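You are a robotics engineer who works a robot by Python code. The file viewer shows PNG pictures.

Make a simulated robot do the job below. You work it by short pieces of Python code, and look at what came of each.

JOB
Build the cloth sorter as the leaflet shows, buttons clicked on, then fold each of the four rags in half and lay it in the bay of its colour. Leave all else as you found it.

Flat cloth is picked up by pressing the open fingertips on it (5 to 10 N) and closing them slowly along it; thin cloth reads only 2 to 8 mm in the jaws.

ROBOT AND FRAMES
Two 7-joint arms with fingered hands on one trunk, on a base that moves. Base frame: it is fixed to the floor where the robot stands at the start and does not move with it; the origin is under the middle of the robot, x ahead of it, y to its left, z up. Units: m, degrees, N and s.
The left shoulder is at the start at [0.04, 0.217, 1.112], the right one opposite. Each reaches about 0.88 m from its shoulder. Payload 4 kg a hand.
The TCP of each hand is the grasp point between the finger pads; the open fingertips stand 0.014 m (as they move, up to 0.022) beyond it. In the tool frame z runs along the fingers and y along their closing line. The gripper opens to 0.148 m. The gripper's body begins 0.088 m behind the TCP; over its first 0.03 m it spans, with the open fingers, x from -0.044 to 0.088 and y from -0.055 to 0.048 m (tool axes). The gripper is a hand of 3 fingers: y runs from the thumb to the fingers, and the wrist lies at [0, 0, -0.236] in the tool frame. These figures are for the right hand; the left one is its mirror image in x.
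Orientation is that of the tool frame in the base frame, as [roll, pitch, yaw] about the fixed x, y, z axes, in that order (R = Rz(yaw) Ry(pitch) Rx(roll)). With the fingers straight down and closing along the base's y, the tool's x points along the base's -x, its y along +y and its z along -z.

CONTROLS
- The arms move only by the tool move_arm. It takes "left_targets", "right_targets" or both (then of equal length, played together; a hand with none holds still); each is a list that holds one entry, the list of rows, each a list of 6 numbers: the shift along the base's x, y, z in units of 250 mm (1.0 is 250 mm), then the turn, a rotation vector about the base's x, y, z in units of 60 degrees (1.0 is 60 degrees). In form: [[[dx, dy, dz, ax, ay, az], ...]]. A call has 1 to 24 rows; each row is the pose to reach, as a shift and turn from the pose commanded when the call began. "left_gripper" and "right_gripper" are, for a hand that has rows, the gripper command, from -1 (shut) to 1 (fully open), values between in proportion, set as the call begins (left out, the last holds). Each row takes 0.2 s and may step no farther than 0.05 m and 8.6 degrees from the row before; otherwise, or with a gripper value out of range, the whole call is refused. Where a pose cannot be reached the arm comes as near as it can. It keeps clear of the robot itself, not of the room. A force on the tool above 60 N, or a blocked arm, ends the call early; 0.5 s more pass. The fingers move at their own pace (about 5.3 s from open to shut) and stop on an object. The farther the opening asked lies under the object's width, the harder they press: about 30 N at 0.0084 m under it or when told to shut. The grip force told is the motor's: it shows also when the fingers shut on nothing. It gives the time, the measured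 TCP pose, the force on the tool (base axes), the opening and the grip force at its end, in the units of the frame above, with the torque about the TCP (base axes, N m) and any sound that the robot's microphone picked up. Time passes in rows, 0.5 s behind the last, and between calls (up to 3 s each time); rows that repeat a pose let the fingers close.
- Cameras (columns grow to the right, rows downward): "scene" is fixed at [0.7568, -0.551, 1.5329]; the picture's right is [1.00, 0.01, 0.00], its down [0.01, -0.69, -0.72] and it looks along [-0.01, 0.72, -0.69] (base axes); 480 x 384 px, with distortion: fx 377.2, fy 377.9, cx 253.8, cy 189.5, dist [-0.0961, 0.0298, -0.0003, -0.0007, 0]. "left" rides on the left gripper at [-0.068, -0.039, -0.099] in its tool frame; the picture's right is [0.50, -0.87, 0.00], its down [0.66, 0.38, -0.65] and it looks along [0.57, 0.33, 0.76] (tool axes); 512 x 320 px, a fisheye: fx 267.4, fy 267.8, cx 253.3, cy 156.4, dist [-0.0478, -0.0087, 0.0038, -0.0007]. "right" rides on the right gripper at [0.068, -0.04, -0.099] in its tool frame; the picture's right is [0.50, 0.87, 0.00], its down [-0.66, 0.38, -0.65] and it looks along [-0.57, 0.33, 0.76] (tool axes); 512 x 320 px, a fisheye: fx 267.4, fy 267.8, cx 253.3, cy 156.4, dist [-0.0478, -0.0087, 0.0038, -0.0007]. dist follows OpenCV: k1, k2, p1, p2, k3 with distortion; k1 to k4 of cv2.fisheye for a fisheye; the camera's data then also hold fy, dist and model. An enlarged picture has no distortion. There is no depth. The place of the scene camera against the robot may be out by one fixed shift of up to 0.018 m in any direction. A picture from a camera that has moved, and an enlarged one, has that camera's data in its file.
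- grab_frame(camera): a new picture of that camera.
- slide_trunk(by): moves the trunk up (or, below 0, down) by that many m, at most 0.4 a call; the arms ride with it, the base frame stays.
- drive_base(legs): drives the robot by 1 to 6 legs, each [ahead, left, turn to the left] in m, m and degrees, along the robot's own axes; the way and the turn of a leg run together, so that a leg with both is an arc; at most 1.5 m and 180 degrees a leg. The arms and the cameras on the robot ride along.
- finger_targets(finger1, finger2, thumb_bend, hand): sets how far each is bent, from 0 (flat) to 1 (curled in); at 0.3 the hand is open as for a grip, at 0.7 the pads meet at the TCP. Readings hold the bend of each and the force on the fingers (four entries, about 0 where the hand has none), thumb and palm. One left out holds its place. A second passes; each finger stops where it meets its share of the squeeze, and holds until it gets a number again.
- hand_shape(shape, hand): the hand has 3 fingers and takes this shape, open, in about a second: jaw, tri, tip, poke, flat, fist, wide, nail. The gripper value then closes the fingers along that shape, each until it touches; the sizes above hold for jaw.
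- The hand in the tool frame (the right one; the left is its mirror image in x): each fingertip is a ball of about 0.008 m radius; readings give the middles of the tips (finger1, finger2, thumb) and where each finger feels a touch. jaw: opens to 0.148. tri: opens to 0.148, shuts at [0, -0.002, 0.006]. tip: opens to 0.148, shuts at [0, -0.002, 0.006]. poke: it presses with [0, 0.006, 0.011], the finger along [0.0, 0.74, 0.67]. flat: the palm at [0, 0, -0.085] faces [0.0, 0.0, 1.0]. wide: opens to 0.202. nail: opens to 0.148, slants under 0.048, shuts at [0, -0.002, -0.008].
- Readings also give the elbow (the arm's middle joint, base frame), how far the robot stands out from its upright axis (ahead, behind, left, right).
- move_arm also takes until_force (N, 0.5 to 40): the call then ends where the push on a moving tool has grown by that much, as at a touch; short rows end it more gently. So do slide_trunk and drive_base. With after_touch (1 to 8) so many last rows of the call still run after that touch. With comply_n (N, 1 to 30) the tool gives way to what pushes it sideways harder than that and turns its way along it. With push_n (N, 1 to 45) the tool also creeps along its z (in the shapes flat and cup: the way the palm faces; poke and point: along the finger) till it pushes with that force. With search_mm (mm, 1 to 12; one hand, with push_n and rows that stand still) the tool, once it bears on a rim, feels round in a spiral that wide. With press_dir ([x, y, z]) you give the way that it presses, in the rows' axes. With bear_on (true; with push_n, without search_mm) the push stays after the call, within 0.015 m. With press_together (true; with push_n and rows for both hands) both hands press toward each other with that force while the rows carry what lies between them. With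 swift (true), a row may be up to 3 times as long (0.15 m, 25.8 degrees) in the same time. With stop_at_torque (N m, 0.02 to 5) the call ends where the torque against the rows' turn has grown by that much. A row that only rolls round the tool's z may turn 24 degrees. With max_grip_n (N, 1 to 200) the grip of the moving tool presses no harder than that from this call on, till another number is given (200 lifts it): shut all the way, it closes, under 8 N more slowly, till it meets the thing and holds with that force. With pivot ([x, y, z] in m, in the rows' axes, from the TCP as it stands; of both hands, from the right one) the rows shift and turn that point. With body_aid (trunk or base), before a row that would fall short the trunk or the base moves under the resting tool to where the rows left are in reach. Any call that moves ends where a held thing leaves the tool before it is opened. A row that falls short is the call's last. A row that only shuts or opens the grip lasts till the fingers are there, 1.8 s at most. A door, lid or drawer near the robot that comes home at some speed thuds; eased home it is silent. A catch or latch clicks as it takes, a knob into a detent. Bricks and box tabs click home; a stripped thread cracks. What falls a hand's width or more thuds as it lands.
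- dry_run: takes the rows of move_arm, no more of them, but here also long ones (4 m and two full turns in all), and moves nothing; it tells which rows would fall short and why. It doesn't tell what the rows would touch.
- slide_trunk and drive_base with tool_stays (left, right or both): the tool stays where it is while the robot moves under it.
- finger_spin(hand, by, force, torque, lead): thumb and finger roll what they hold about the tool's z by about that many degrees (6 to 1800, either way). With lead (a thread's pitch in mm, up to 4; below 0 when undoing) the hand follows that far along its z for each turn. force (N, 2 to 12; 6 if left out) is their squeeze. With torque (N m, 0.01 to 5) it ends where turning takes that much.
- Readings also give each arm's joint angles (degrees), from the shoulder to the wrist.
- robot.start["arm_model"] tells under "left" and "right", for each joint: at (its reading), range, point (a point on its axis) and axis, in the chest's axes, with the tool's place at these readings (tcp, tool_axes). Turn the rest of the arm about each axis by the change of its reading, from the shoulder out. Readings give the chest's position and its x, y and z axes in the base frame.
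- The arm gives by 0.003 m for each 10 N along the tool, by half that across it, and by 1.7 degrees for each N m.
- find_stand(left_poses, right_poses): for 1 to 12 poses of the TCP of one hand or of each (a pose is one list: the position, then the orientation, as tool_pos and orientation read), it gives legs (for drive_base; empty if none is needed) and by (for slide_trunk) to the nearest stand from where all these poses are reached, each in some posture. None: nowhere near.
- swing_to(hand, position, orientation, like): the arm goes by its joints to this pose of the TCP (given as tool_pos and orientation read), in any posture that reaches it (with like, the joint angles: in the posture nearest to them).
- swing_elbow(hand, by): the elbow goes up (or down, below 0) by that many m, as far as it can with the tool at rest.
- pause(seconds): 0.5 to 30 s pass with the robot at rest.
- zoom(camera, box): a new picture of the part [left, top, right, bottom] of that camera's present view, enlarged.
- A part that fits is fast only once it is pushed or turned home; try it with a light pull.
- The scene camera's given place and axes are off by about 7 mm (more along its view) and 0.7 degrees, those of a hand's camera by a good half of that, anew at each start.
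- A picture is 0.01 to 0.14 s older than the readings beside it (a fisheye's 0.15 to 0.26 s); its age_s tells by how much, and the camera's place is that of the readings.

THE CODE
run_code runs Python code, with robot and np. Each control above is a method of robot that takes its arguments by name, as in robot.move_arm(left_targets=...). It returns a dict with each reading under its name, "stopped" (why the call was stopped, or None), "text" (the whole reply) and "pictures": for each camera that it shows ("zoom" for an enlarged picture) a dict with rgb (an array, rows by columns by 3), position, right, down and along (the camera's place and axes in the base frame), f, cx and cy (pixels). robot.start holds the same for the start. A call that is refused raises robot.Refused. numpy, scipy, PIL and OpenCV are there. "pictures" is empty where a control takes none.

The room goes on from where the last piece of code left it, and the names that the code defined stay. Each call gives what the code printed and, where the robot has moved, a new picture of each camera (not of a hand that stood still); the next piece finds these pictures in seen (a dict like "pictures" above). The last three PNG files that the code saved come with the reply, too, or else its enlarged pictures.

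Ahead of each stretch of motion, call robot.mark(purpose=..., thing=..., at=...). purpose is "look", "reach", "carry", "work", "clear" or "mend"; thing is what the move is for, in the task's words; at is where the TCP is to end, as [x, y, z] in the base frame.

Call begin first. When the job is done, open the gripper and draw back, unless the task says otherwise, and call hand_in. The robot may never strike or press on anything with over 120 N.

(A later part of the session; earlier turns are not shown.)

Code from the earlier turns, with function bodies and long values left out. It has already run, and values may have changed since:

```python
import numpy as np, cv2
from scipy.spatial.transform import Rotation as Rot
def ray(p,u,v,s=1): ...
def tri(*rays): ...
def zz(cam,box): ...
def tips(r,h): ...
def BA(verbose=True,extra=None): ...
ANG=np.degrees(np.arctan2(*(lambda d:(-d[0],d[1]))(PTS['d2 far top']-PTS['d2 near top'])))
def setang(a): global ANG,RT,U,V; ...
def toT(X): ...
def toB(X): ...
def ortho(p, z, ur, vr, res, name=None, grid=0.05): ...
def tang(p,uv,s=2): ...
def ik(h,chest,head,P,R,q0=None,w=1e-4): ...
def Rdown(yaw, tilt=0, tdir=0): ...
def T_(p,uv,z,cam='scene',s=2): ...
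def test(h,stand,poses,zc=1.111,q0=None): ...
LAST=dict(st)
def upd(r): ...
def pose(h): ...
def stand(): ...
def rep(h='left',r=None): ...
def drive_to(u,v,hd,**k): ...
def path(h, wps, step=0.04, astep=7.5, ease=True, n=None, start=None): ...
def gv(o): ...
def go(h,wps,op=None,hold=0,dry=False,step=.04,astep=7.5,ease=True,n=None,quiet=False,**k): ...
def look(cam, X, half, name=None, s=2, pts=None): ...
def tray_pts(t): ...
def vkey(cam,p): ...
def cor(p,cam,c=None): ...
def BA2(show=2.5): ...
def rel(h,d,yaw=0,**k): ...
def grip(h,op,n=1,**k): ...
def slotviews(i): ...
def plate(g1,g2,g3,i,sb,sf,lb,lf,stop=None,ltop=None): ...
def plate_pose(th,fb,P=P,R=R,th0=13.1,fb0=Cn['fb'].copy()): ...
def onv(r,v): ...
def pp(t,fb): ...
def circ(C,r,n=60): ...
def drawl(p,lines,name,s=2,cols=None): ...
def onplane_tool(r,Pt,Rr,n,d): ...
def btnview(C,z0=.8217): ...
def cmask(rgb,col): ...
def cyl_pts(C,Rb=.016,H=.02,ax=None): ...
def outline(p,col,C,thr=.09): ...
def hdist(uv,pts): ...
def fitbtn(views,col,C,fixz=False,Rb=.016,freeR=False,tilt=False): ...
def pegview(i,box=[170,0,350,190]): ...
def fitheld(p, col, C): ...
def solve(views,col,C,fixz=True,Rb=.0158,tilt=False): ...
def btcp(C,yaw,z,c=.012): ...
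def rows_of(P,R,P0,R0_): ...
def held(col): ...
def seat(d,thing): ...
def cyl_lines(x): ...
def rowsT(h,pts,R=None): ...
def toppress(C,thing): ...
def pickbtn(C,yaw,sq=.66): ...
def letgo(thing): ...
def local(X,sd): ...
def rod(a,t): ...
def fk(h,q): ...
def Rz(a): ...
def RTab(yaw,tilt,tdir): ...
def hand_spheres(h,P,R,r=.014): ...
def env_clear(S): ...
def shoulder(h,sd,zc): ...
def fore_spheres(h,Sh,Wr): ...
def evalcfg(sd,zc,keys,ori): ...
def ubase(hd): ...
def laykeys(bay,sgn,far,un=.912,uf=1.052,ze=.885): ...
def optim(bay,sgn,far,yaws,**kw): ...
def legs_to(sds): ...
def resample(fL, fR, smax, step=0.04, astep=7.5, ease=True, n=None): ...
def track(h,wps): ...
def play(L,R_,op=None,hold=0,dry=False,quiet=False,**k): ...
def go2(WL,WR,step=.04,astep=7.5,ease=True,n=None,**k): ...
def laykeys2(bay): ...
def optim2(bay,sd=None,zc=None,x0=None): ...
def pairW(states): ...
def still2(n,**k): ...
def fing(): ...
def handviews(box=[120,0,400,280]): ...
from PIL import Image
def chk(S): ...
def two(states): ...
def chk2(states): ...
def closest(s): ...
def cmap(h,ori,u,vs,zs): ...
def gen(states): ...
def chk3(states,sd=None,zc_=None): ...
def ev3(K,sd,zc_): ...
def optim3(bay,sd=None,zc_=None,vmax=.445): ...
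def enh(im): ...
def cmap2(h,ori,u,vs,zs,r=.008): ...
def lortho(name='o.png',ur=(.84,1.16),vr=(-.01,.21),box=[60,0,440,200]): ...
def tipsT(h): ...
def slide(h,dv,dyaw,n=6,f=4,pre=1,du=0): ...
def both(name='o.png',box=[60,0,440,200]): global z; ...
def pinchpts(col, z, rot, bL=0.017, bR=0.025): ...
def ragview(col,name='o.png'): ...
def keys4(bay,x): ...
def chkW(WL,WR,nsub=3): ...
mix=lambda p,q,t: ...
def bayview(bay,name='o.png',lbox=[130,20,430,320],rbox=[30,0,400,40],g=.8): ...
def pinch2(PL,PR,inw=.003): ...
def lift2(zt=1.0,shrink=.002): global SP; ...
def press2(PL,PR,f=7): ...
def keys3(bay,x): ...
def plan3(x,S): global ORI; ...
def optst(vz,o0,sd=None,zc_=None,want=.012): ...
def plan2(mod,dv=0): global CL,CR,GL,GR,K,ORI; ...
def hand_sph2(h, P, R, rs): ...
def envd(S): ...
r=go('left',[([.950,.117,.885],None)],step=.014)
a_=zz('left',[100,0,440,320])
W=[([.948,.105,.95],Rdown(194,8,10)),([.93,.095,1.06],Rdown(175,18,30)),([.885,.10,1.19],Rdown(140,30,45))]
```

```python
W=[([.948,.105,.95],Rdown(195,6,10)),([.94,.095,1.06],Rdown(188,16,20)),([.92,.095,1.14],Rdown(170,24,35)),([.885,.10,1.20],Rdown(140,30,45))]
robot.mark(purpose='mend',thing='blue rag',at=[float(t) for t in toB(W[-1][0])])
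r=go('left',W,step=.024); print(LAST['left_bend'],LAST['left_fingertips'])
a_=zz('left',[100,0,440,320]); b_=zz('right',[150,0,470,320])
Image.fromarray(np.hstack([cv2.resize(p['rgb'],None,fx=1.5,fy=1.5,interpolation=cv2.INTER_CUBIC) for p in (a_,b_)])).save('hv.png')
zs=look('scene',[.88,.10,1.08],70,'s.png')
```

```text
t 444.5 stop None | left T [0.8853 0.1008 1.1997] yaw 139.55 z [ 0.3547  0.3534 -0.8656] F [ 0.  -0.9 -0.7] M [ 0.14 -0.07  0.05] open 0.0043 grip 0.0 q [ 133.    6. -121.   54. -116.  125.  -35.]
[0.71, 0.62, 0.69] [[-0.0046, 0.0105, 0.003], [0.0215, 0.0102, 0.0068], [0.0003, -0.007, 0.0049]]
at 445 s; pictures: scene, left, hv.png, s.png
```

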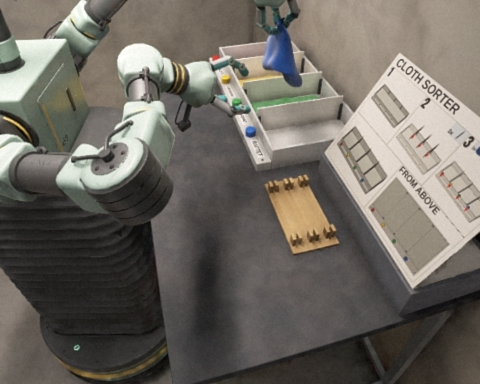

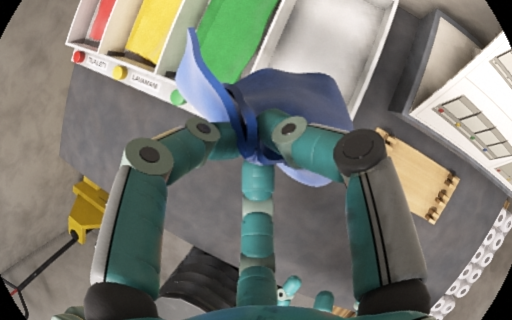

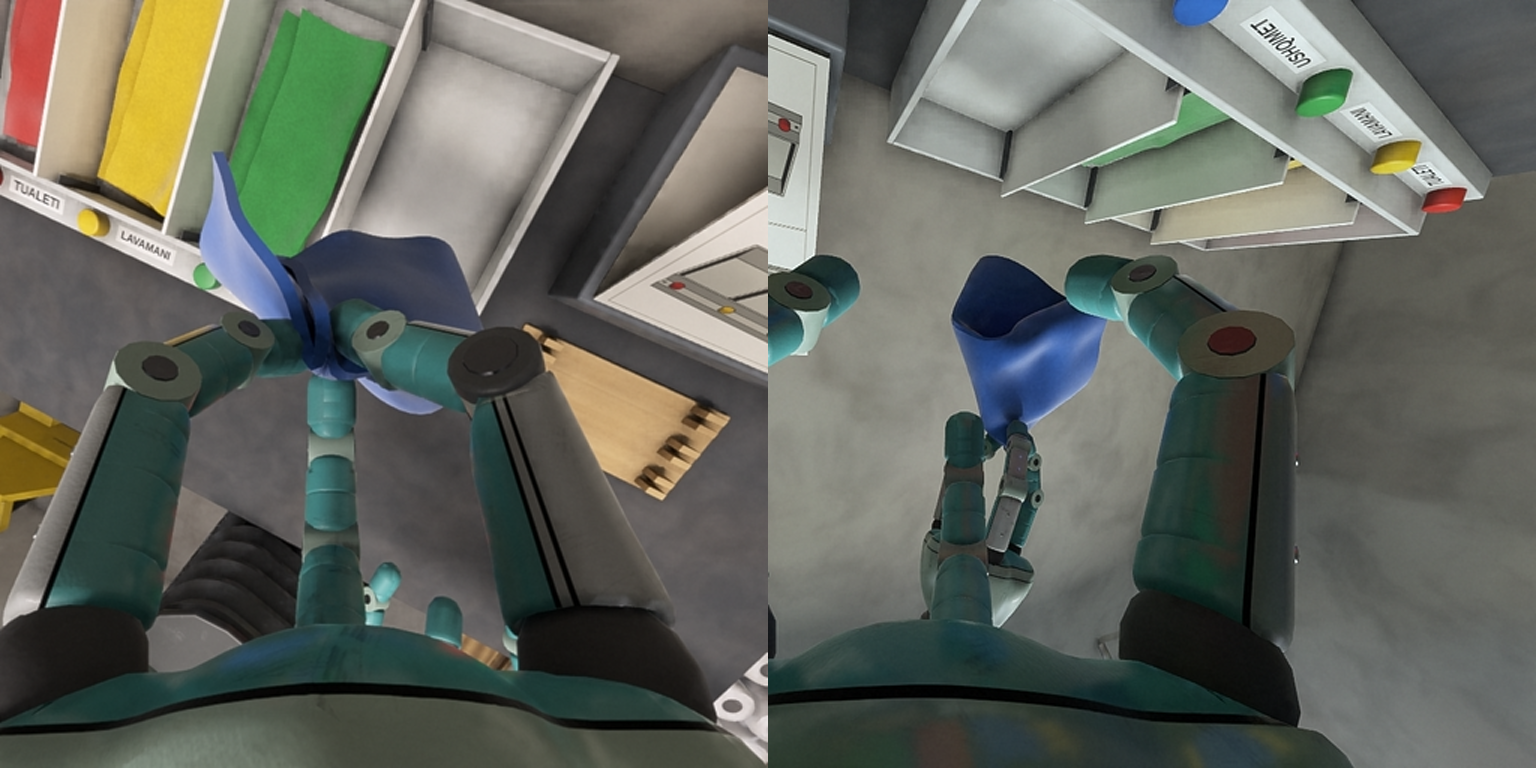

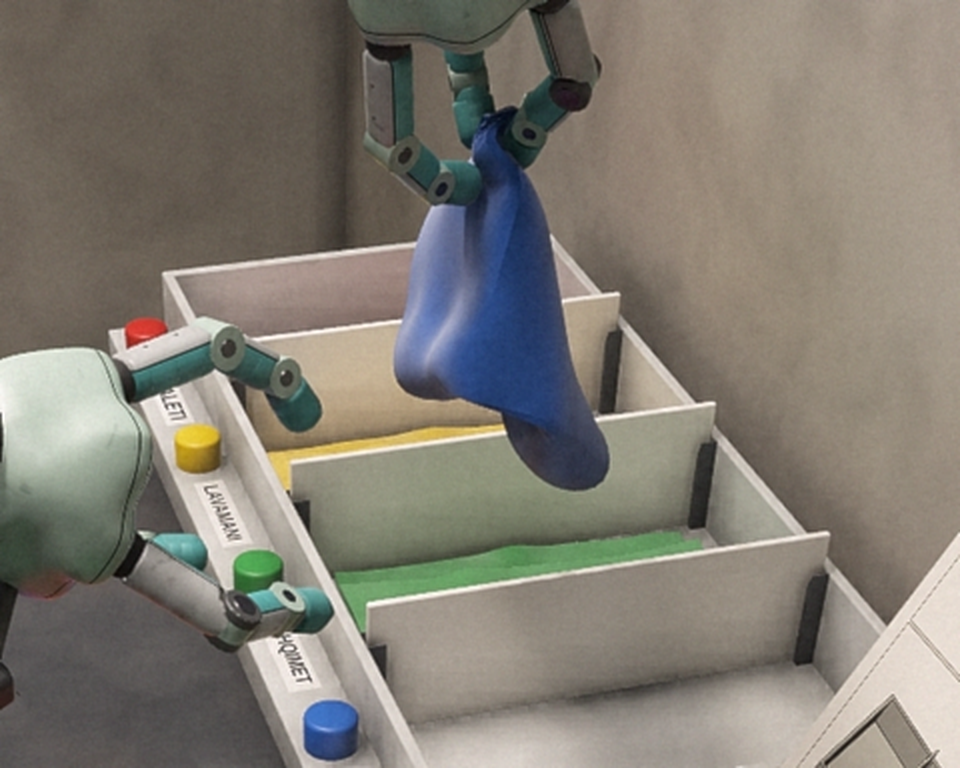

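```python
a_=zz('left',[170,20,350,200]); b_=zz('right',[225,95,345,215])
Image.fromarray(np.clip((np.hstack([cv2.resize(p['rgb'],None,fx=1.6,fy=1.6,interpolation=cv2.INTER_CUBIC) for p in (a_,b_)])/255.)**.65*255,0,255).astype(np.uint8)).save('hv.png')
zs=look('scene',[.89,.10,1.12],42); Image.fromarray(np.clip((cv2.resize(zs['rgb'],None,fx=2.4,fy=2.4,interpolation=cv2.INTER_CUBIC)/255.)**.65*255,0,255).astype(np.uint8)).save('s.png')
```

```text
at 445 s; pictures: hv.png, s.png
```

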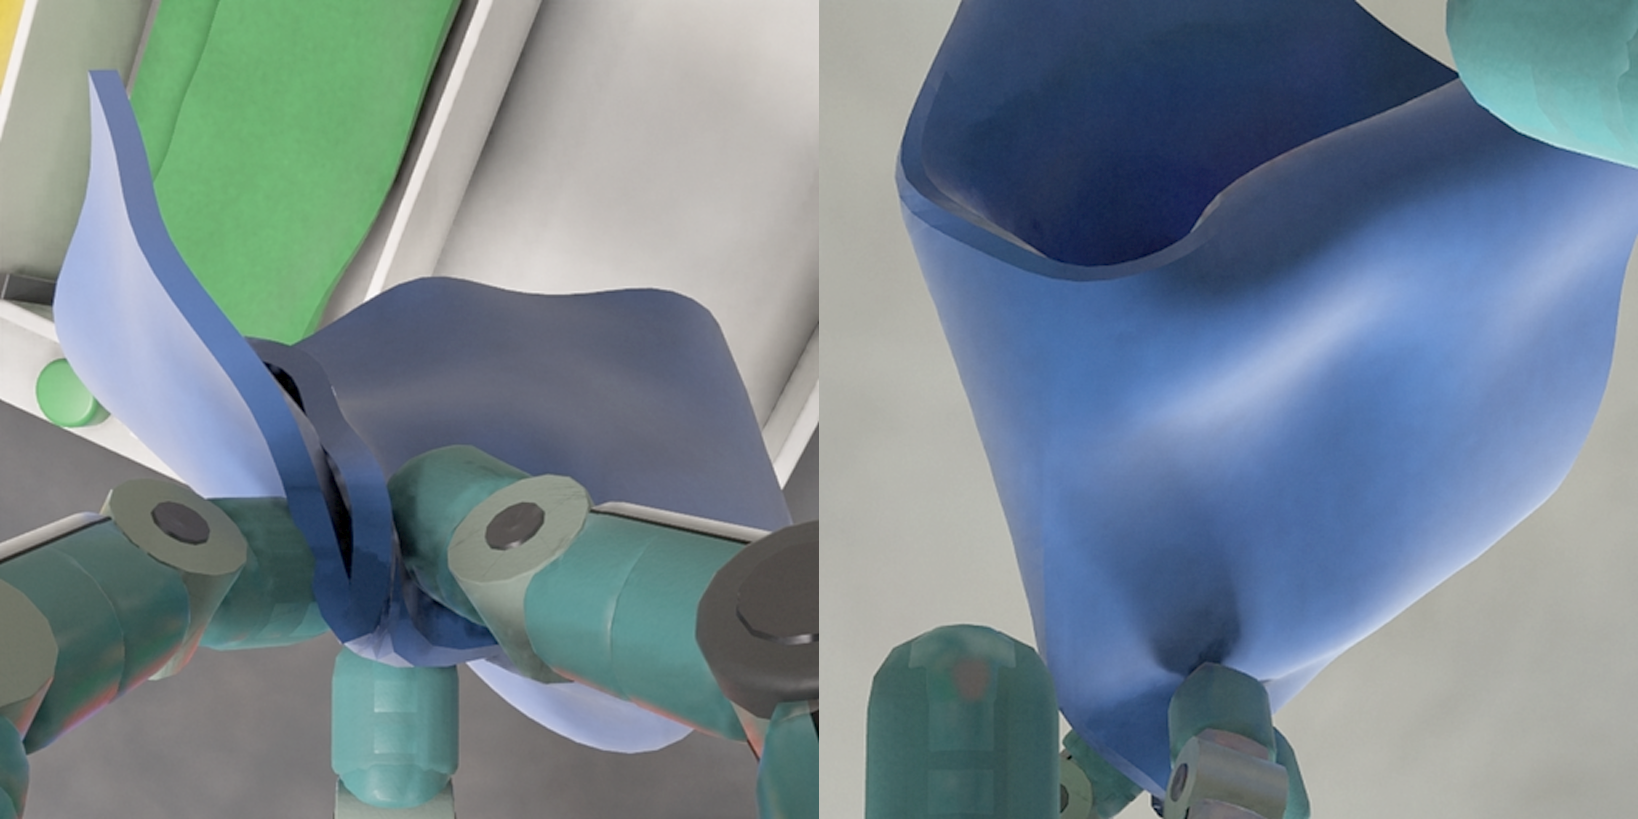

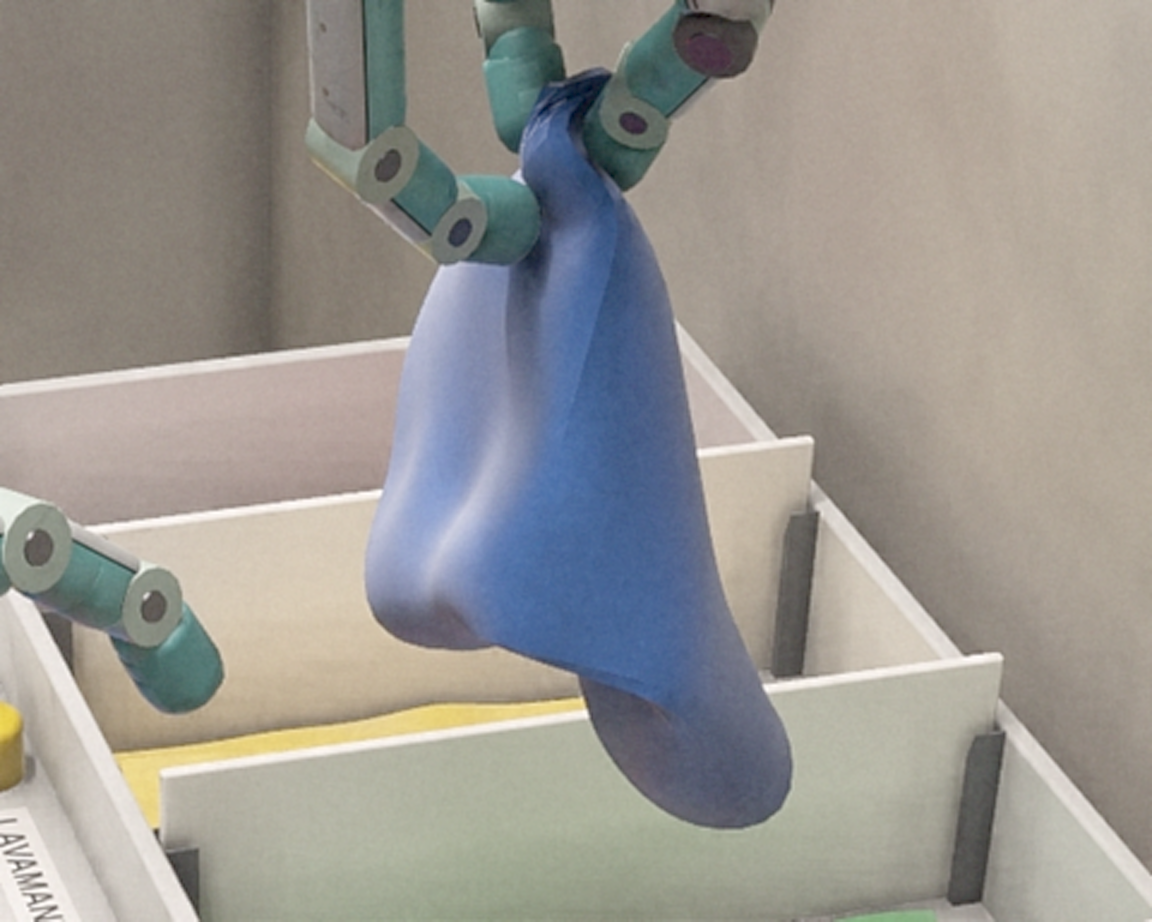

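```python
AM=robot.start['arm_model']
for h in ('left','right'):
    print(h,[j['range'] for j in AM[h]['joints']] if 'joints' in AM[h] else AM[h])
cl=cor(a_,'left'); P,R=pose('left')
for nm,uv in (('A',(100/1.6,70/1.6)),('mid',(215/1.6,330/1.6)),('side',(55/1.6,305/1.6)),('apex',(345/1.6,640/1.6))):
    o,d=ray(cl,*uv)
    print(nm,[ (np.round(R.T@(o+d*t-P),3).tolist(),round(float(np.linalg.norm(o+d*t-P)),3)) for t in (.11,.14,.17,.2)])
```

```text
left {'at': [117.04, 46.75, -84.0, 113.39, -111.19, 133.11, -67.63], 'range': [[-66.0, 170.0], [-23.0, 147.0], [-147.0, 147.0], [2.0, 144.0], [-164.0, 164.0], [-164.0, 164.0], [-172.0, 172.0]], 'point': [[0.0352, 0.1459, 0.0011], [0.0352, 0.216, 0.0011], [0.1019, 0.2958, 0.0355], [0.2755, 0.4615, 0.1287], [0.3265, 0.3921, 0.166], [0.3842, 0.2193, 0.2161], [0.3846, 0.2193, 0.1611]], 'axis': [[0.0, -1.0, -0.0005], [-0.4585, -0.0004, 0.8887], [-0.6089, -0.7282, -0.3145], [0.5237, -0.0712, -0.8489], [-0.3051, 0.9147, -0.2649], [0.3257, 0.8009, 0.5024], [-0.0077, 0.0003, 1.0]], 'slides': [False, False, False, False, False, False, False], 'tcp': [0.386, 0.2193, -0.0196], 'tool_axes': [[-1.0, 0.0001, -0.0077], [0.0001, 1.0, -0.0003], [0.0077, -0.0003, -1.0]]}
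right {'at': [110.15, 30.35, -80.91, 104.23, -115.17, 130.4, 120.83], 'range': [[-66.0, 170.0], [-23.0, 147.0], [-147.0, 147.0], [2.0, 144.0], [-164.0, 164.0], [-164.0, 164.0], [-172.0, 172.0]], 'point': [[0.0352, -0.147, 0.0009], [0.0352, -0.2171, 0.0009], [0.1238, -0.2725, 0.0338], [0.343, -0.3761, 0.1203], [0.3875, -0.3001, 0.1527], [0.4255, -0.1206, 0.1977], [0.4258, -0.1205, 0.1427]], 'axis': [[0.0, -1.0, -0.0005], [0.3486, 0.0005, -0.9373], [0.8088, -0.5054, 0.3005], [-0.419, -0.1368, 0.8976], [0.201, 0.9501, 0.2386], [-0.439, 0.7453, -0.5017], [0.0062, 0.0016, -1.0]], 'slides': [False, False, False, False, False, False, False], 'tcp': [0.4269, -0.1202, -0.0379], 'tool_axes': [[-1.0, 0.0023, -0.0062], [0.0023, 1.0, 0.0016], [0.0062, 0.0016, -1.0]]}
A [([-0.06, -0.004, 0.003], 0.06), ([-0.058, 0.005, 0.032], 0.066), ([-0.056, 0.014, 0.06], 0.083), ([-0.054, 0.023, 0.089], 0.106)]
mid [([-0.036, -0.001, -0.002], 0.036), ([-0.028, 0.009, 0.025], 0.038), ([-0.019, 0.019, 0.052], 0.058), ([-0.011, 0.029, 0.079], 0.085)]
side [([-0.047, 0.011, -0.004], 0.048), ([-0.041, 0.024, 0.022], 0.052), ([-0.035, 0.037, 0.048], 0.07), ([-0.03, 0.05, 0.075], 0.095)]
apex [([-0.006, 0.002, -0.019], 0.02), ([0.011, 0.013, 0.004], 0.017), ([0.027, 0.024, 0.026], 0.045), ([0.044, 0.034, 0.049], 0.074)]
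at 445 s; pictures: none, as the robot has not moved
```

```python
def fk(h,q):
    m=AM[h]; R=np.eye(3); t=np.zeros(3); pts=[]; axs=[]
    for i in range(7):
        p=np.array(m['point'][i]); a=np.array(m['axis'][i]); a=a/np.linalg.norm(a)
        pts.append(R@p+t); axs.append(R@a)
        Ri=Rot.from_rotvec(a*np.radians(q[i]-m['at'][i])).as_matrix()
        t=R@(p-Ri@p)+t; R=R@Ri
    Tt=R@np.array(m['tcp'])+t; Rt=R@np.array(m['tool_axes']).T
    C=np.array(LAST['chest axes']).T; c=np.array(LAST['chest position'])
    return C@Tt+c,C@Rt,np.array(pts)@C.T+c,np.array(axs)@C.T
def ikstep(h,q,P,R):
    q=np.array(q,float); rg=np.array(AM[h]['range'])
    for it in range(30):
        p,Rc,pts,axs=fk(h,q); e=np.r_[P-p,.25*Rot.from_matrix(R@Rc.T).as_rotvec()]
        if np.linalg.norm(e)<2e-4: break
        J=np.r_[np.cross(axs,p-pts).T,.25*axs.T]
        w=1/(1+ (np.maximum(0,1-np.minimum(q-rg[:,0],rg[:,1]-q)/15)*6)**2)
        dq=w*(J.T@np.linalg.solve((J*w)@J.T+1e-5*np.eye(6),e)); q=np.clip(q+np.degrees(dq),rg[:,0],rg[:,1])
    return q,np.linalg.norm(e)
def simq(h,W,q0=None,start=None):
    q=np.array(LAST[h+'_joint angles'] if q0 is None else q0,float); f=track(h,W)
    for k in range(len(W)):
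        P,R=f(np.linspace(k,k+1,9)[1:]); em=0
        for p,r_ in zip(P,R.as_matrix()): q,e=ikstep(h,q,p,r_); em=max(em,e)
        print(h,k,q.round(0),'err %.4f'%em,'elbow',toT(fk(h,q)[2][3]).round(2))
    return q
for h in ('left','right'):
    p,R_,_,_=fk(h,LAST[h+'_joint angles']); print(h,p-pose(h)[0],np.degrees(Rot.from_matrix(R_@pose(h)[1].T).magnitude()))
PLp=np.array([.80,.15,1.20])
WLp=[([.87,.12,1.20],Rdown(195,20,40)),([.84,.14,1.20],Rdown(255,8,20)),(PLp,Rdown(310,8,220))]
simq('left',WLp)
for y,t in ((120,75),(135,75),(150,75),(135,60)):
    print(y,t); simq('right',[([.70,.0,1.13],Rdown((y+90)/2,(t+60)/2,(y-70)/2)),([.755,.105,1.13],Rdown(y,t,y-90))])
```

```text
left [-0.005  -0.0013  0.0039] 0.3503884808198963
right [-0.0045 -0.0007  0.003 ] 0.289072934156534
left 0 [ 131.   13. -113.   55. -119.  130.   16.] err 0.0000 elbow [0.63 0.27 1.34]
left 1 [ 128.   22. -101.   61. -121.  138.   74.] err 0.0000 elbow [0.64 0.32 1.32]
left 2 [ 125.   27.  -95.   59. -123.  153.  120.] err 0.0000 elbow [0.65 0.34 1.31]
120 75
right 0 [ 111.   31.  -87.  139. -159.   82.  163.] err 0.0002 elbow [ 0.5  -0.37  1.23]
right 1 [ 116.   14. -101.  126. -164.   70.  172.] err 0.0485 elbow [ 0.54 -0.28  1.27]
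135 75
right 0 [ 109.   35.  -86.  137. -152.   69.  158.] err 0.0002 elbow [ 0.48 -0.39  1.21]
right 1 [ 101.   22.  -87.  121. -157.   50.  148.] err 0.0002 elbow [ 0.54 -0.33  1.18]
150 75
right 0 [ 106.   39.  -84.  134. -142.   56.  149.] err 0.0000 elbow [ 0.47 -0.41  1.2 ]
right 1 [ 103.   25.  -92.  112. -123.   22.  126.] err 0.0001 elbow [ 0.53 -0.35  1.19]
135 60
right 0 [ 112.   33.  -85.  133. -138.   69.  150.] err 0.0002 elbow [ 0.48 -0.38  1.23]
right 1 [ 110.   19.  -87.  113. -128.   54.  130.] err 0.0002 elbow [ 0.54 -0.31  1.23]
at 445 s; pictures: none, as the robot has not moved
```

```python
WLp=[(np.array([.87,.12,1.20]),Rdown(200,20,40)),(np.array([.84,.14,1.195]),Rdown(260,8,20)),(np.array([.80,.15,1.19]),Rdown(320,3,230))]
WRp=[(np.array([.71,-.035,1.12]),Rdown(108,62,30)),(np.array([.695,-.025,1.135]),Rdown(125,66,40)),(np.array([.70,-.005,1.15]),Rdown(140,70,50))]
chkW(WLp,WRp); simq('right',WRp); r=go2(WLp,WRp,dry=True,astep=8)
if 'every row' in r['text']:
    robot.mark(purpose='mend',thing='blue rag',at=[float(t) for t in toB(WLp[-1][0])])
    r=go2(WLp,WRp,astep=8.2,right_gripper=gv(.05)); print(LAST['left_bend'],LAST['left_fingertips'])
    def gam(im,g=.7): return np.clip((im/255.)**g*255,0,255).astype(np.uint8)
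    a_=zz('left',[140,0,400,260]); b_=zz('right',[150,20,410,280])
    Image.fromarray(gam(np.hstack([cv2.resize(p['rgb'],None,fx=1.5,fy=1.5,interpolation=cv2.INTER_CUBIC) for p in (a_,b_)]))).save('hv.png')
    zs=look('scene',[.79,.12,1.11],50); Image.fromarray(gam(cv2.resize(zs['rgb'],None,fx=2,fy=2,interpolation=cv2.INTER_CUBIC))).save('s.png')
```

```text
[[0.601 0.316 0.163 0.275 0.25 ]
 [0.586 0.317 0.159 0.269 0.269]
 [0.577 0.343 0.132 0.265 0.278]]
right 0 [ 109.   39.  -86.  134. -142.   68.  152.] err 0.0002 elbow [ 0.46 -0.41  1.21]
right 1 [ 108.   43.  -85.  134. -134.   53.  140.] err 0.0002 elbow [ 0.44 -0.43  1.2 ]
right 2 [ 107.   43.  -86.  128. -121.   38.  124.] err 0.0000 elbow [ 0.45 -0.43  1.2 ]
25 rows: ['every row is in reach']
t 450.5 stop None | left T [0.8001 0.1503 1.1902] yaw -40.19 z [-0.0313 -0.0398 -0.9987] F [ 0.6 -0.3 -0.3] M [ 0.04  0.09 -0.03] open 0.0032 grip 0.0 q [ 125.   28.  -93.   67. -123.  148.  138.]
t 450.5 stop None | right T [ 0.7001 -0.0041  1.1502] yaw 140.11 z [ 0.6029  0.7208 -0.342 ] F [-0.4  0.  -2. ] M [ 0.21 -0.27 -0.04] open 0.0502 grip 0.1 q [ 103.   43.  -80.  129. -121.   43.  121.]
[0.7, 0.62, 0.69] [[-0.0055, 0.0093, 0.0047], [0.0193, 0.0125, 0.0072], [-0.0005, -0.0077, 0.005]]
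at 451 s; pictures: scene, right, left, hv.png, s.png
```

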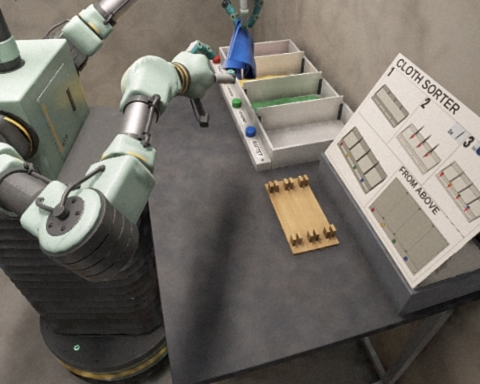

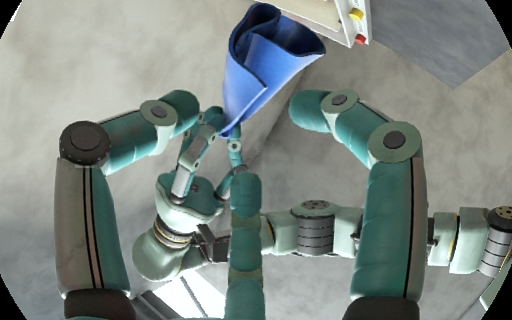

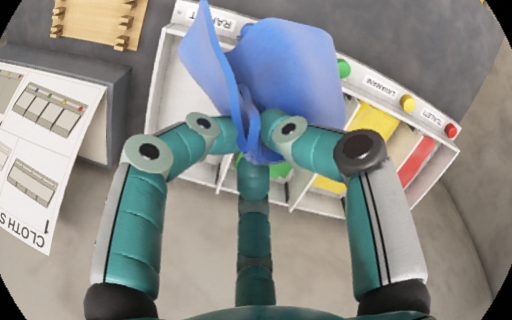

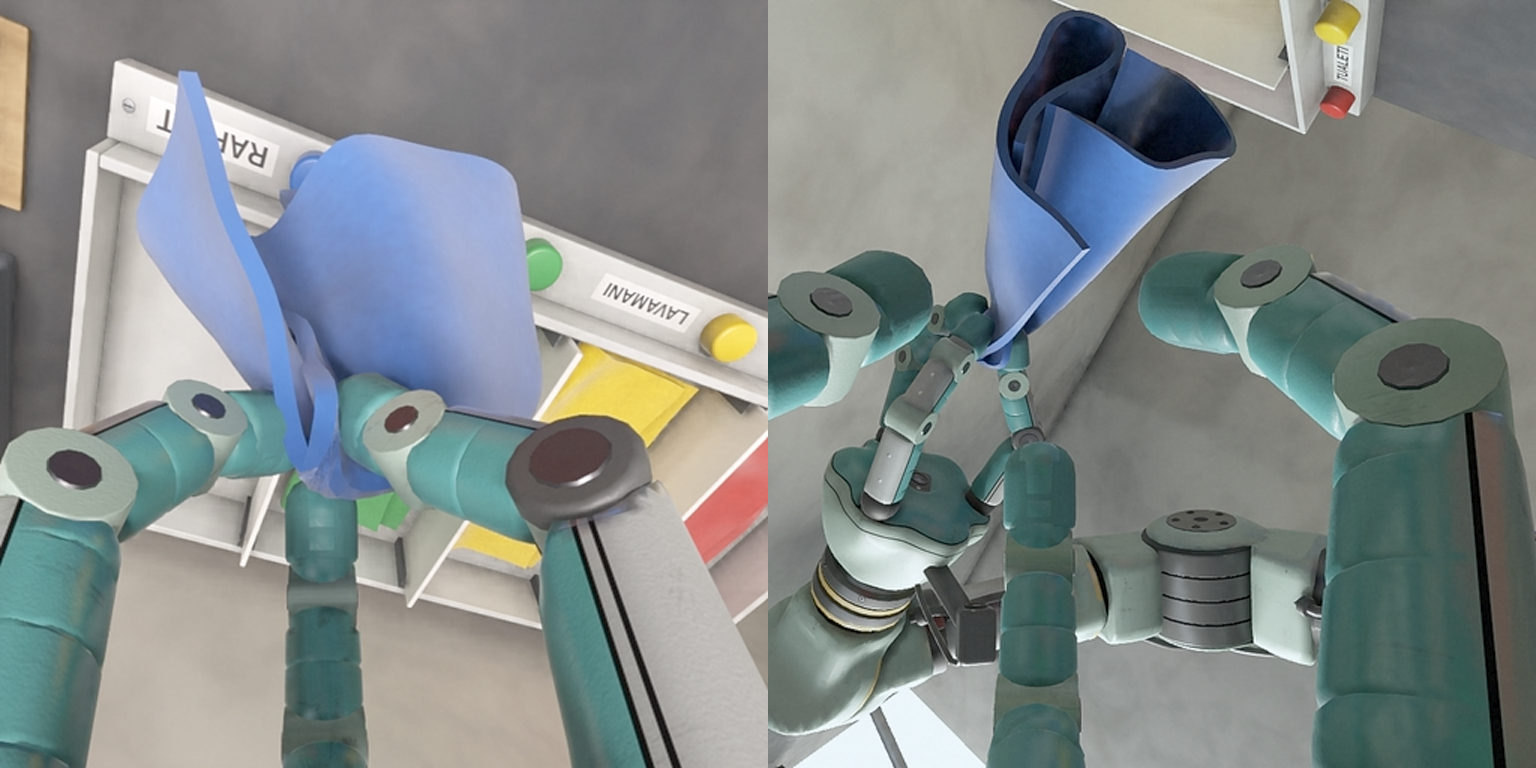

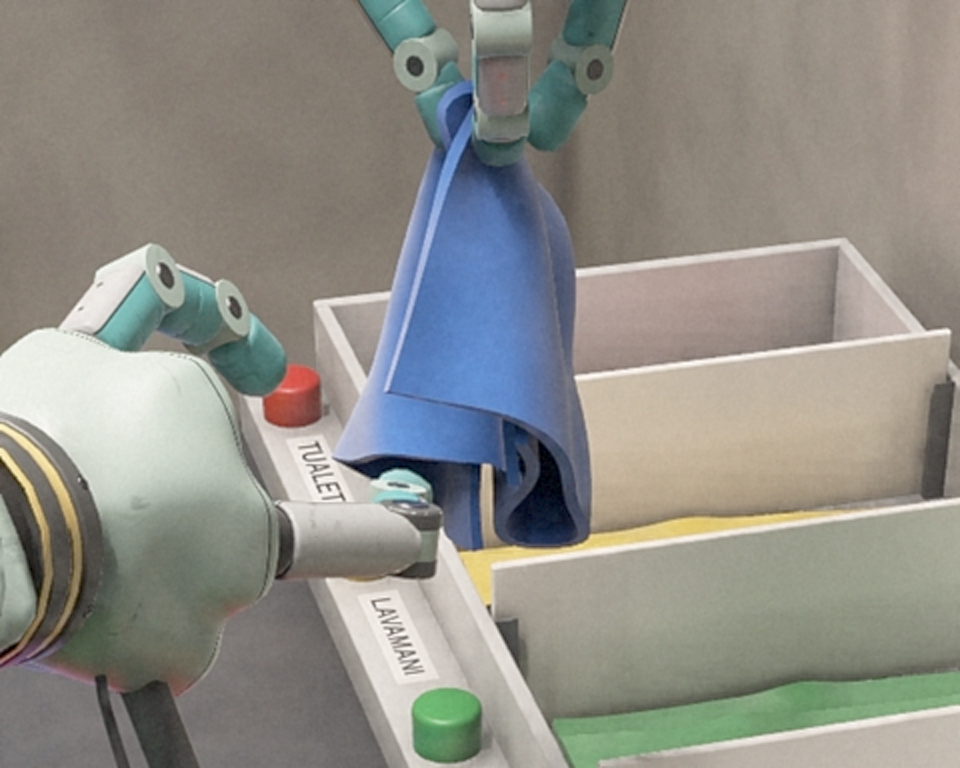

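```python
cl,cr,cs=cor(a_,'left'),cor(b_,'right'),cor(zs,'scene')
A_,e=tri(ray(cl,187/1.5,72/1.5),ray(cr,318/1.5,249/1.5),ray(cs,389/2,390/2)); print('A',toT(A_),e)
A2,e=tri(ray(cl,187/1.5,72/1.5),ray(cr,318/1.5,249/1.5)); print('A hands',toT(A2),e)
def curve3(c1,p1,c2,p2,n=60):
    def dens(p):
        p=np.array(p,float); s=np.r_[0,np.cumsum(np.linalg.norm(np.diff(p,axis=0),axis=1))]; t=np.linspace(0,s[-1],n); return np.c_[np.interp(t,s,p[:,0]),np.interp(t,s,p[:,1])]
    out=[]
    for q in p1:
        best=min((tri(ray(c1,*q),ray(c2,*w)) for w in dens(p2)),key=lambda x:x[1][0]); out.append(np.r_[toT(best[0]),best[1][0]])
    return np.array(out)
rc=lambda L:[((x-768)/1.5,y/1.5) for x,y in L]; lc=lambda L:[(x/1.5,y/1.5) for x,y in L]; sc=lambda L:[(x/2,y/2) for x,y in L]
print('top edge\n',curve3(cs,sc([(398,350),(410,305),(420,265),(437,200)]),cr,rc([(1086,249),(1060,283),(1030,320),(1005,342),(990,357)])).round(4))
print('top edge L\n',curve3(cl,lc([(200,110),(212,170),(235,230),(265,295)]),cr,rc([(1086,249),(1060,283),(1030,320),(1005,342),(990,357)])).round(4))
print('side edge\n',curve3(cs,sc([(420,397),(455,403),(490,409),(530,422)]),cr,rc([(1086,249),(1060,220),(1030,195),(1005,175),(999,150),(1003,120)])).round(4))
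```

```text
A [0.7529 0.097  1.1251] [0.0002, 0.0002, 0.0001]
A hands [0.7529 0.0969 1.125 ] [0.0002, 0.0002]
top edge
 [[0.7586 0.1065 1.1337 0.0001]
 [0.7659 0.1188 1.1426 0.    ]
 [0.7715 0.1268 1.1519 0.    ]
 [0.7817 0.1428 1.1658 0.    ]]
top edge L
 [[0.7576 0.1031 1.1363 0.    ]
 [0.7645 0.1105 1.1539 0.0001]
 [0.7711 0.119  1.1648 0.0001]
 [0.7787 0.1287 1.1734 0.0002]]
side edge
 [[0.7631 0.096  1.1218 0.0002]
 [0.7742 0.0944 1.1192 0.0001]
 [0.7852 0.0908 1.1173 0.    ]
 [0.7982 0.089  1.1121 0.0002]]
at 451 s; pictures: none, as the robot has not moved
```

```python
Tm=Rz(-ANG)[:3,:3]
PL0,RL0=pose('left'); PL0=toT(PL0); RL0t=Tm@RL0
A0=np.array([.7529,.097,1.125]); e1=np.array([.34,.39,.85]); e1/=np.linalg.norm(e1); e2=np.array([.955,-.18,-.23]); e2-=e1*(e1@e2); e2/=np.linalg.norm(e2)
def cand(dyaw,dP,phi,dev,show=True):
    Q=Rz(dyaw)[:3,:3]; PLc=PL0+dP; A=PLc+Q@(A0-PL0); f1,f2=Q@e1,Q@e2; n=np.cross(f1,f2)
    z=f2*np.cos(np.radians(phi))+f1*np.sin(np.radians(phi)); R=np.c_[np.cross(n,z),n,z]
    R=R@Rot.from_rotvec(np.radians(dev)).as_matrix()
    G=A+f1*.03+f2*.018; P=G-R[:,2]*.006
    WL=[(PLc,Tm.T@Q@RL0t)]*2; WR=[(P-R[:,2]*.055,Tm.T@R),(P,Tm.T@R)]
    if show:
        print('---',dyaw,dP,phi,dev,'z',R[:,2].round(2),'y',R[:,1].round(2)); chkW(WL,WR); simq('left',WL[:1]); simq('right',WR)
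    return WL,WR
cand(20,np.array([.02,-.03,0]),5,[0,0,0]); cand(20,np.array([.02,-.03,0]),5,[-15,0,0]); cand(20,np.array([.05,-.06,0]),0,[-10,0,0]); cand(0,np.array([.05,-.08,0]),0,[-15,0,0]);
```

```text
--- 20 [ 0.02 -0.03  0.  ] 5 [0, 0, 0] z [ 0.96  0.17 -0.21] y [-0.25  0.86 -0.44]
[[0.596 0.348 0.049 0.266 0.251]
 [0.596 0.395 0.013 0.266 0.221]]
left 0 [ 123.   22.  -92.   57. -127.  149.  153.] err 0.0002 elbow [0.65 0.31 1.3 ]
right 0 [ 141.    2. -119.  127. -164.   81.  172.] err 0.0279 elbow [ 0.47 -0.19  1.39]
right 1 [ 136.   -1. -122.  117. -164.   74.  172.] err 0.0296 elbow [ 0.5  -0.18  1.36]
--- 20 [ 0.02 -0.03  0.  ] 5 [-15, 0, 0] z [ 0.87  0.39 -0.31] y [-0.49  0.79 -0.37]
[[0.596 0.359 0.053 0.266 0.258]
 [0.596 0.403 0.015 0.266 0.227]]
left 0 [ 123.   22.  -92.   57. -127.  149.  153.] err 0.0002 elbow [0.65 0.31 1.3 ]
right 0 [ 115.   21.  -92.  125. -160.   74.  135.] err 0.0000 elbow [ 0.52 -0.32  1.26]
right 1 [ 112.   16.  -94.  115. -161.   68.  135.] err 0.0001 elbow [ 0.54 -0.29  1.24]
--- 20 [ 0.05 -0.06  0.  ] 0 [-10, 0, 0] z [ 0.89  0.28 -0.35] y [-0.41  0.83 -0.38]
[[0.629 0.384 0.048 0.272 0.253]
 [0.629 0.427 0.012 0.272 0.222]]
left 0 [ 122.   12.  -97.   39. -127.  149.  144.] err 0.0002 elbow [0.65 0.25 1.3 ]
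right 0 [ 117.   20.  -94.  119. -156.   76.  132.] err 0.0000 elbow [ 0.52 -0.31  1.27]
right 1 [ 113.   16.  -96.  109. -157.   70.  132.] err 0.0001 elbow [ 0.54 -0.29  1.25]
--- 0 [ 0.05 -0.08  0.  ] 0 [-15, 0, 0] z [ 0.92  0.04 -0.39] y [-0.18  0.92 -0.35]
[[0.638 0.385 0.049 0.279 0.261]
 [0.638 0.421 0.013 0.279 0.228]]
left 0 [ 123.    7. -103.   31. -123.  149.  119.] err 0.0001 elbow [0.65 0.22 1.3 ]
right 0 [ 126.   11.  -98.  119. -156.   94.  143.] err 0.0000 elbow [ 0.51 -0.25  1.32]
right 1 [ 122.    9. -102.  110. -157.   86.  143.] err 0.0001 elbow [ 0.53 -0.25  1.3 ]
at 451 s; pictures: none, as the robot has not moved
```

```python
rimR=rc([(1052,105),(1100,128),(1135,160),(1170,168),(1205,157),(1235,150),(1230,120),(1190,78),(1130,50)])
rimS=sc([(505,455),(470,461),(420,457),(380,457),(335,458),(360,472),(440,520),(465,548)])
rim=curve3(cr,rimR,cs,rimS); print(rim.round(3))
def fine(WL,WR,rr):
    (PLc,RLc),(P,R)=WL[-1],WR[-1]
    SL=hand_sph2('left',PLc,Tm@RLc,(.023,.011,.008)); SR=hand_sph2('right',P,Tm@R,(rr,rr,rr))
    D=np.linalg.norm(SL[:,None,:3]-SR[None,:,:3],axis=2)-SL[:,None,3]-SR[None,:,3]; i,j=np.unravel_index(D.argmin(),D.shape)
    Q=Tm@RLc@RL0t.T; pts=np.array([PLc+Q@((p-PL0)*t) for p in rim[:6,:3] for t in np.linspace(.2,1,9)])
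    D2=np.linalg.norm(pts[:,None]-SR[None,:,:3],axis=2)-SR[None,:,3]
    print('hand-hand %.3f'%D.min(),i,j,'to far half %.3f'%D2.min(),np.unravel_index(D2.argmin(),D2.shape))
for args in ((20,np.array([.035,-.045,0]),0,[-10,0,0]),(20,np.array([.035,-.045,0]),10,[-12,0,0]),(25,np.array([.035,-.045,0]),10,[-10,0,0]),(25,np.array([.035,-.045,0]),15,[-12,0,-8])):
    WL,WR=cand(*args); fine(WL,WR,.026)
```

```text
[[0.765 0.052 1.092 0.   ]
 [0.763 0.082 1.087 0.   ]
 [0.766 0.128 1.085 0.   ]
 [0.75  0.124 1.082 0.   ]
 [0.753 0.163 1.066 0.   ]
 [0.756 0.206 1.048 0.   ]
 [0.769 0.214 1.034 0.   ]
 [0.825 0.269 1.007 0.   ]
 [0.783 0.114 1.054 0.002]]
--- 20 [ 0.035 -0.045  0.   ] 0 [-10, 0, 0] z [ 0.89  0.28 -0.35] y [-0.41  0.83 -0.38]
[[0.612 0.375 0.048 0.269 0.257]
 [0.612 0.417 0.012 0.269 0.226]]
left 0 [ 122.   18.  -94.   50. -127.  148.  150.] err 0.0002 elbow [0.65 0.29 1.3 ]
right 0 [ 119.   18.  -94.  121. -157.   79.  135.] err 0.0000 elbow [ 0.52 -0.3   1.28]
right 1 [ 115.   14.  -97.  111. -158.   72.  135.] err 0.0001 elbow [ 0.54 -0.28  1.26]
hand-hand 0.006 7 9 to far half -0.004 (np.int64(10), np.int64(7))
--- 20 [ 0.035 -0.045  0.   ] 10 [-12, 0, 0] z [ 0.9   0.39 -0.22] y [-0.44  0.8  -0.4 ]
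[[0.612 0.352 0.057 0.269 0.245]
 [0.612 0.401 0.018 0.269 0.216]]
left 0 [ 122.   18.  -94.   50. -127.  148.  150.] err 0.0002 elbow [0.65 0.29 1.3 ]
right 0 [ 118.   23. -101.  126. -164.   70.  146.] err 0.0421 elbow [ 0.51 -0.33  1.27]
right 1 [ 115.   17. -102.  115. -164.   63.  146.] err 0.0416 elbow [ 0.53 -0.3   1.25]
hand-hand 0.013 7 9 to far half -0.003 (np.int64(14), np.int64(0))
--- 25 [ 0.035 -0.045  0.   ] 10 [-10, 0, 0] z [ 0.88  0.44 -0.2 ] y [-0.48  0.78 -0.41]
[[0.611 0.358 0.057 0.268 0.241]
 [0.611 0.406 0.017 0.268 0.214]]
left 0 [ 122.   18.  -93.   50. -129.  149.  155.] err 0.0002 elbow [0.66 0.29 1.3 ]
right 0 [ 107.   26.  -90.  125. -164.   69.  132.] err 0.0337 elbow [ 0.52 -0.35  1.21]
right 1 [ 105.   20.  -91.  114. -164.   63.  133.] err 0.0334 elbow [ 0.54 -0.32  1.2 ]
hand-hand 0.013 7 9 to far half -0.003 (np.int64(14), np.int64(0))
--- 25 [ 0.035 -0.045  0.   ] 15 [-12, 0, -8] z [ 0.86  0.49 -0.15] y [-0.49  0.69 -0.54]
[[0.611 0.357 0.061 0.268 0.233]
 [0.611 0.405 0.022 0.268 0.209]]
left 0 [ 122.   18.  -93.   50. -129.  149.  155.] err 0.0002 elbow [0.66 0.29 1.3 ]
right 0 [  92.   27.  -75.  125. -164.   69.  109.] err 0.0360 elbow [ 0.53 -0.36  1.13]
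right 1 [  91.   21.  -78.  114. -164.   63.  109.] err 0.0355 elbow [ 0.55 -0.33  1.13]
hand-hand 0.017 7 7 to far half -0.006 (np.int64(14), np.int64(0))
at 451 s; pictures: none, as the robot has not moved
```

```python
def cand(dyaw,dP,phi,dev,back=.055):
    Q=Rz(dyaw)[:3,:3]; PLc=PL0+dP; A=PLc+Q@(A0-PL0); f1,f2=Q@e1,Q@e2; n=np.cross(f1,f2)
    z=f2*np.cos(np.radians(phi))+f1*np.sin(np.radians(phi)); R=np.c_[np.cross(n,z),n,z]
    R=R@Rot.from_rotvec(np.radians(dev)).as_matrix()
    G=A+f1*.027+f2*.02; P=G-R[:,2]*.006
    return [(PLc,Tm.T@Q@RL0t)]*2,[(P-R[:,2]*back,Tm.T@R),(P,Tm.T@R)]
def qend(h,W):
    q=np.array(LAST[h+'_joint angles'],float); f=track(h,W); rg=np.array(AM[h]['range']); m=99
    P,R=f(np.linspace(0,len(W),5*len(W)+1)[1:])
    for p,r_ in zip(P,R.as_matrix()):
        q,e=ikstep(h,q,p,r_); m=min(m,np.minimum(q-rg[:,0],rg[:,1]-q).min()-e*1000)
    return q,m
def hh(WL,WR,rr):
    (PLc,RLc),(P,R)=WL[-1],WR[-1]
    SL=hand_sph2('left',PLc,Tm@RLc,(.023,.011,.008)); SR=hand_sph2('right',P,Tm@R,(rr,rr,rr))
    return (np.linalg.norm(SL[:,None,:3]-SR[None,:,:3],axis=2)-SL[:,None,3]-SR[None,:,3]).min()
rng=np.random.default_rng(0); res=[]
for i in range(160):
    a=(rng.uniform(15,30),np.array([rng.uniform(0,.1),rng.uniform(-.12,0),rng.uniform(-.07,0)]),rng.uniform(0,14),[rng.uniform(-16,-6),0,rng.uniform(-5,8)])
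    WL,WR=cand(*a); qL,mL=qend('left',WL[:1]); qR,mR=qend('right',WR); c=hh(WL,WR,.025)
    res.append((min(mL,mR,c*1000),mL,mR,c,a,qL,qR))
res.sort(key=lambda x:-x[0])
for x in res[:6]: print(np.round(x[:4],3),round(x[4][0]),x[4][1].round(3),round(x[4][2]),np.round(x[4][3]),x[5].round(),x[6].round())
```

```text
[ 9.964 16.791  9.964  0.016] 30 [ 0.078 -0.062 -0.04 ] 12 [-15.   0.   4.] [ 117.   12.  -93.   37. -130.  144.  155.] [  91.   23.  -84.  100. -154.   36.  119.]
[9.531 9.869 9.531 0.013] 27 [ 0.033 -0.091 -0.019] 7 [-15.   0.  -4.] [ 119.   13.  -89.   49. -130.  146.  162.] [ 101.   28.  -89.  113. -154.   51.  117.]
[ 9.526 14.912 16.49   0.01 ] 28 [ 0.051 -0.079 -0.   ] 4 [-14.   0.   6.] [ 122.    9.  -96.   35. -129.  149.  151.] [ 102.   25.  -87.  106. -147.   50.  122.]
[ 8.882  8.882 13.498  0.01 ] 22 [ 0.071 -0.082 -0.008] 4 [-16.   0.   4.] [ 120.   -1. -109.   11. -128.  154.  125.] [ 103.   23.  -89.  104. -150.   54.  124.]
[ 8.844 16.64   8.844  0.009] 26 [ 0.086 -0.013 -0.034] 2 [-14.   0.   1.] [ 118.   17.  -96.   38. -129.  145.  146.] [ 102.   12.  -91.   97. -154.   54.  124.]
[ 8.619 16.292 13.434  0.009] 24 [ 0.09 -0.1  -0.06] 2 [-15.   0.   2.] [ 114.    1.  -96.   18. -130.  143.  142.] [  98.   24.  -90.  101. -150.   48.  119.]
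at 451 s; pictures: none, as the robot has not moved
```

```python
WL,WR=cand(28,np.array([.06,-.075,-.03]),8,[-14,0,3],back=.05); print(WL[0][0],WR[0][0],WR[1][0],qend('left',WL[:1]),qend('right',WR),hh(WL,WR,.025))
r=go2(WL,WR,dry=True)
def views(XT,lb=[140,0,400,260],rb=[150,20,410,280],half=50):
    global a_,b_,zs,cl,cr,cs
    a_=zz('left',lb); b_=zz('right',rb)
    Image.fromarray(gam(np.hstack([cv2.resize(p['rgb'],(768,768),interpolation=cv2.INTER_CUBIC) for p in (a_,b_)]))).save('hv.png')
    zs=look('scene',XT,half); Image.fromarray(gam(cv2.resize(zs['rgb'],None,fx=2,fy=2,interpolation=cv2.INTER_CUBIC))).save('s.png')
    cl,cr,cs=cor(a_,'left'),cor(b_,'right'),cor(zs,'scene')
if 'every row' in r['text']:
    robot.mark(purpose='mend',thing='blue rag',at=[float(t) for t in toB(WR[1][0])])
    r=go2(WL[:1],WR[:1],step=.025,astep=6,right_gripper=gv(.034))
    views([.84,.05,1.10])
```

```text
[0.8601 0.0753 1.1602] [ 0.8194 -0.0042  1.1267] [0.8602 0.0218 1.114 ] (array([ 117.6593,   12.3328,  -91.3988,   41.3711, -129.9473,  144.9311,  156.9253]), np.float64(15.059477625319722)) (array([  96.1246,   24.8309,  -86.4734,  106.5482, -155.9806,   46.5972,  121.6375]), np.float64(7.926681777736144)) 0.01258272295644582
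7 rows: ['every row is in reach']
t 453.3 stop None | left T [0.8603 0.0755 1.1607] yaw -12.09 z [-0.0072 -0.0502 -0.9987] F [ 0.  -0.3 -0.4] M [ 0.03  0.   -0.04] open 0.0031 grip 0.1 q [ 118.   13.  -91.   44. -130.  145.  159.]
t 453.3 stop None | right T [ 0.8193 -0.0041  1.1267] yaw 127.71 z [ 0.8175  0.518  -0.2516] F [-0.8 -0.4 -0.8] M [ 0.06 -0.16  0.  ] open 0.0347 grip 0.2 q [  98.   32.  -85.  117. -157.   52.  123.]
at 454 s; pictures: scene, right, left, hv.png, s.png
```

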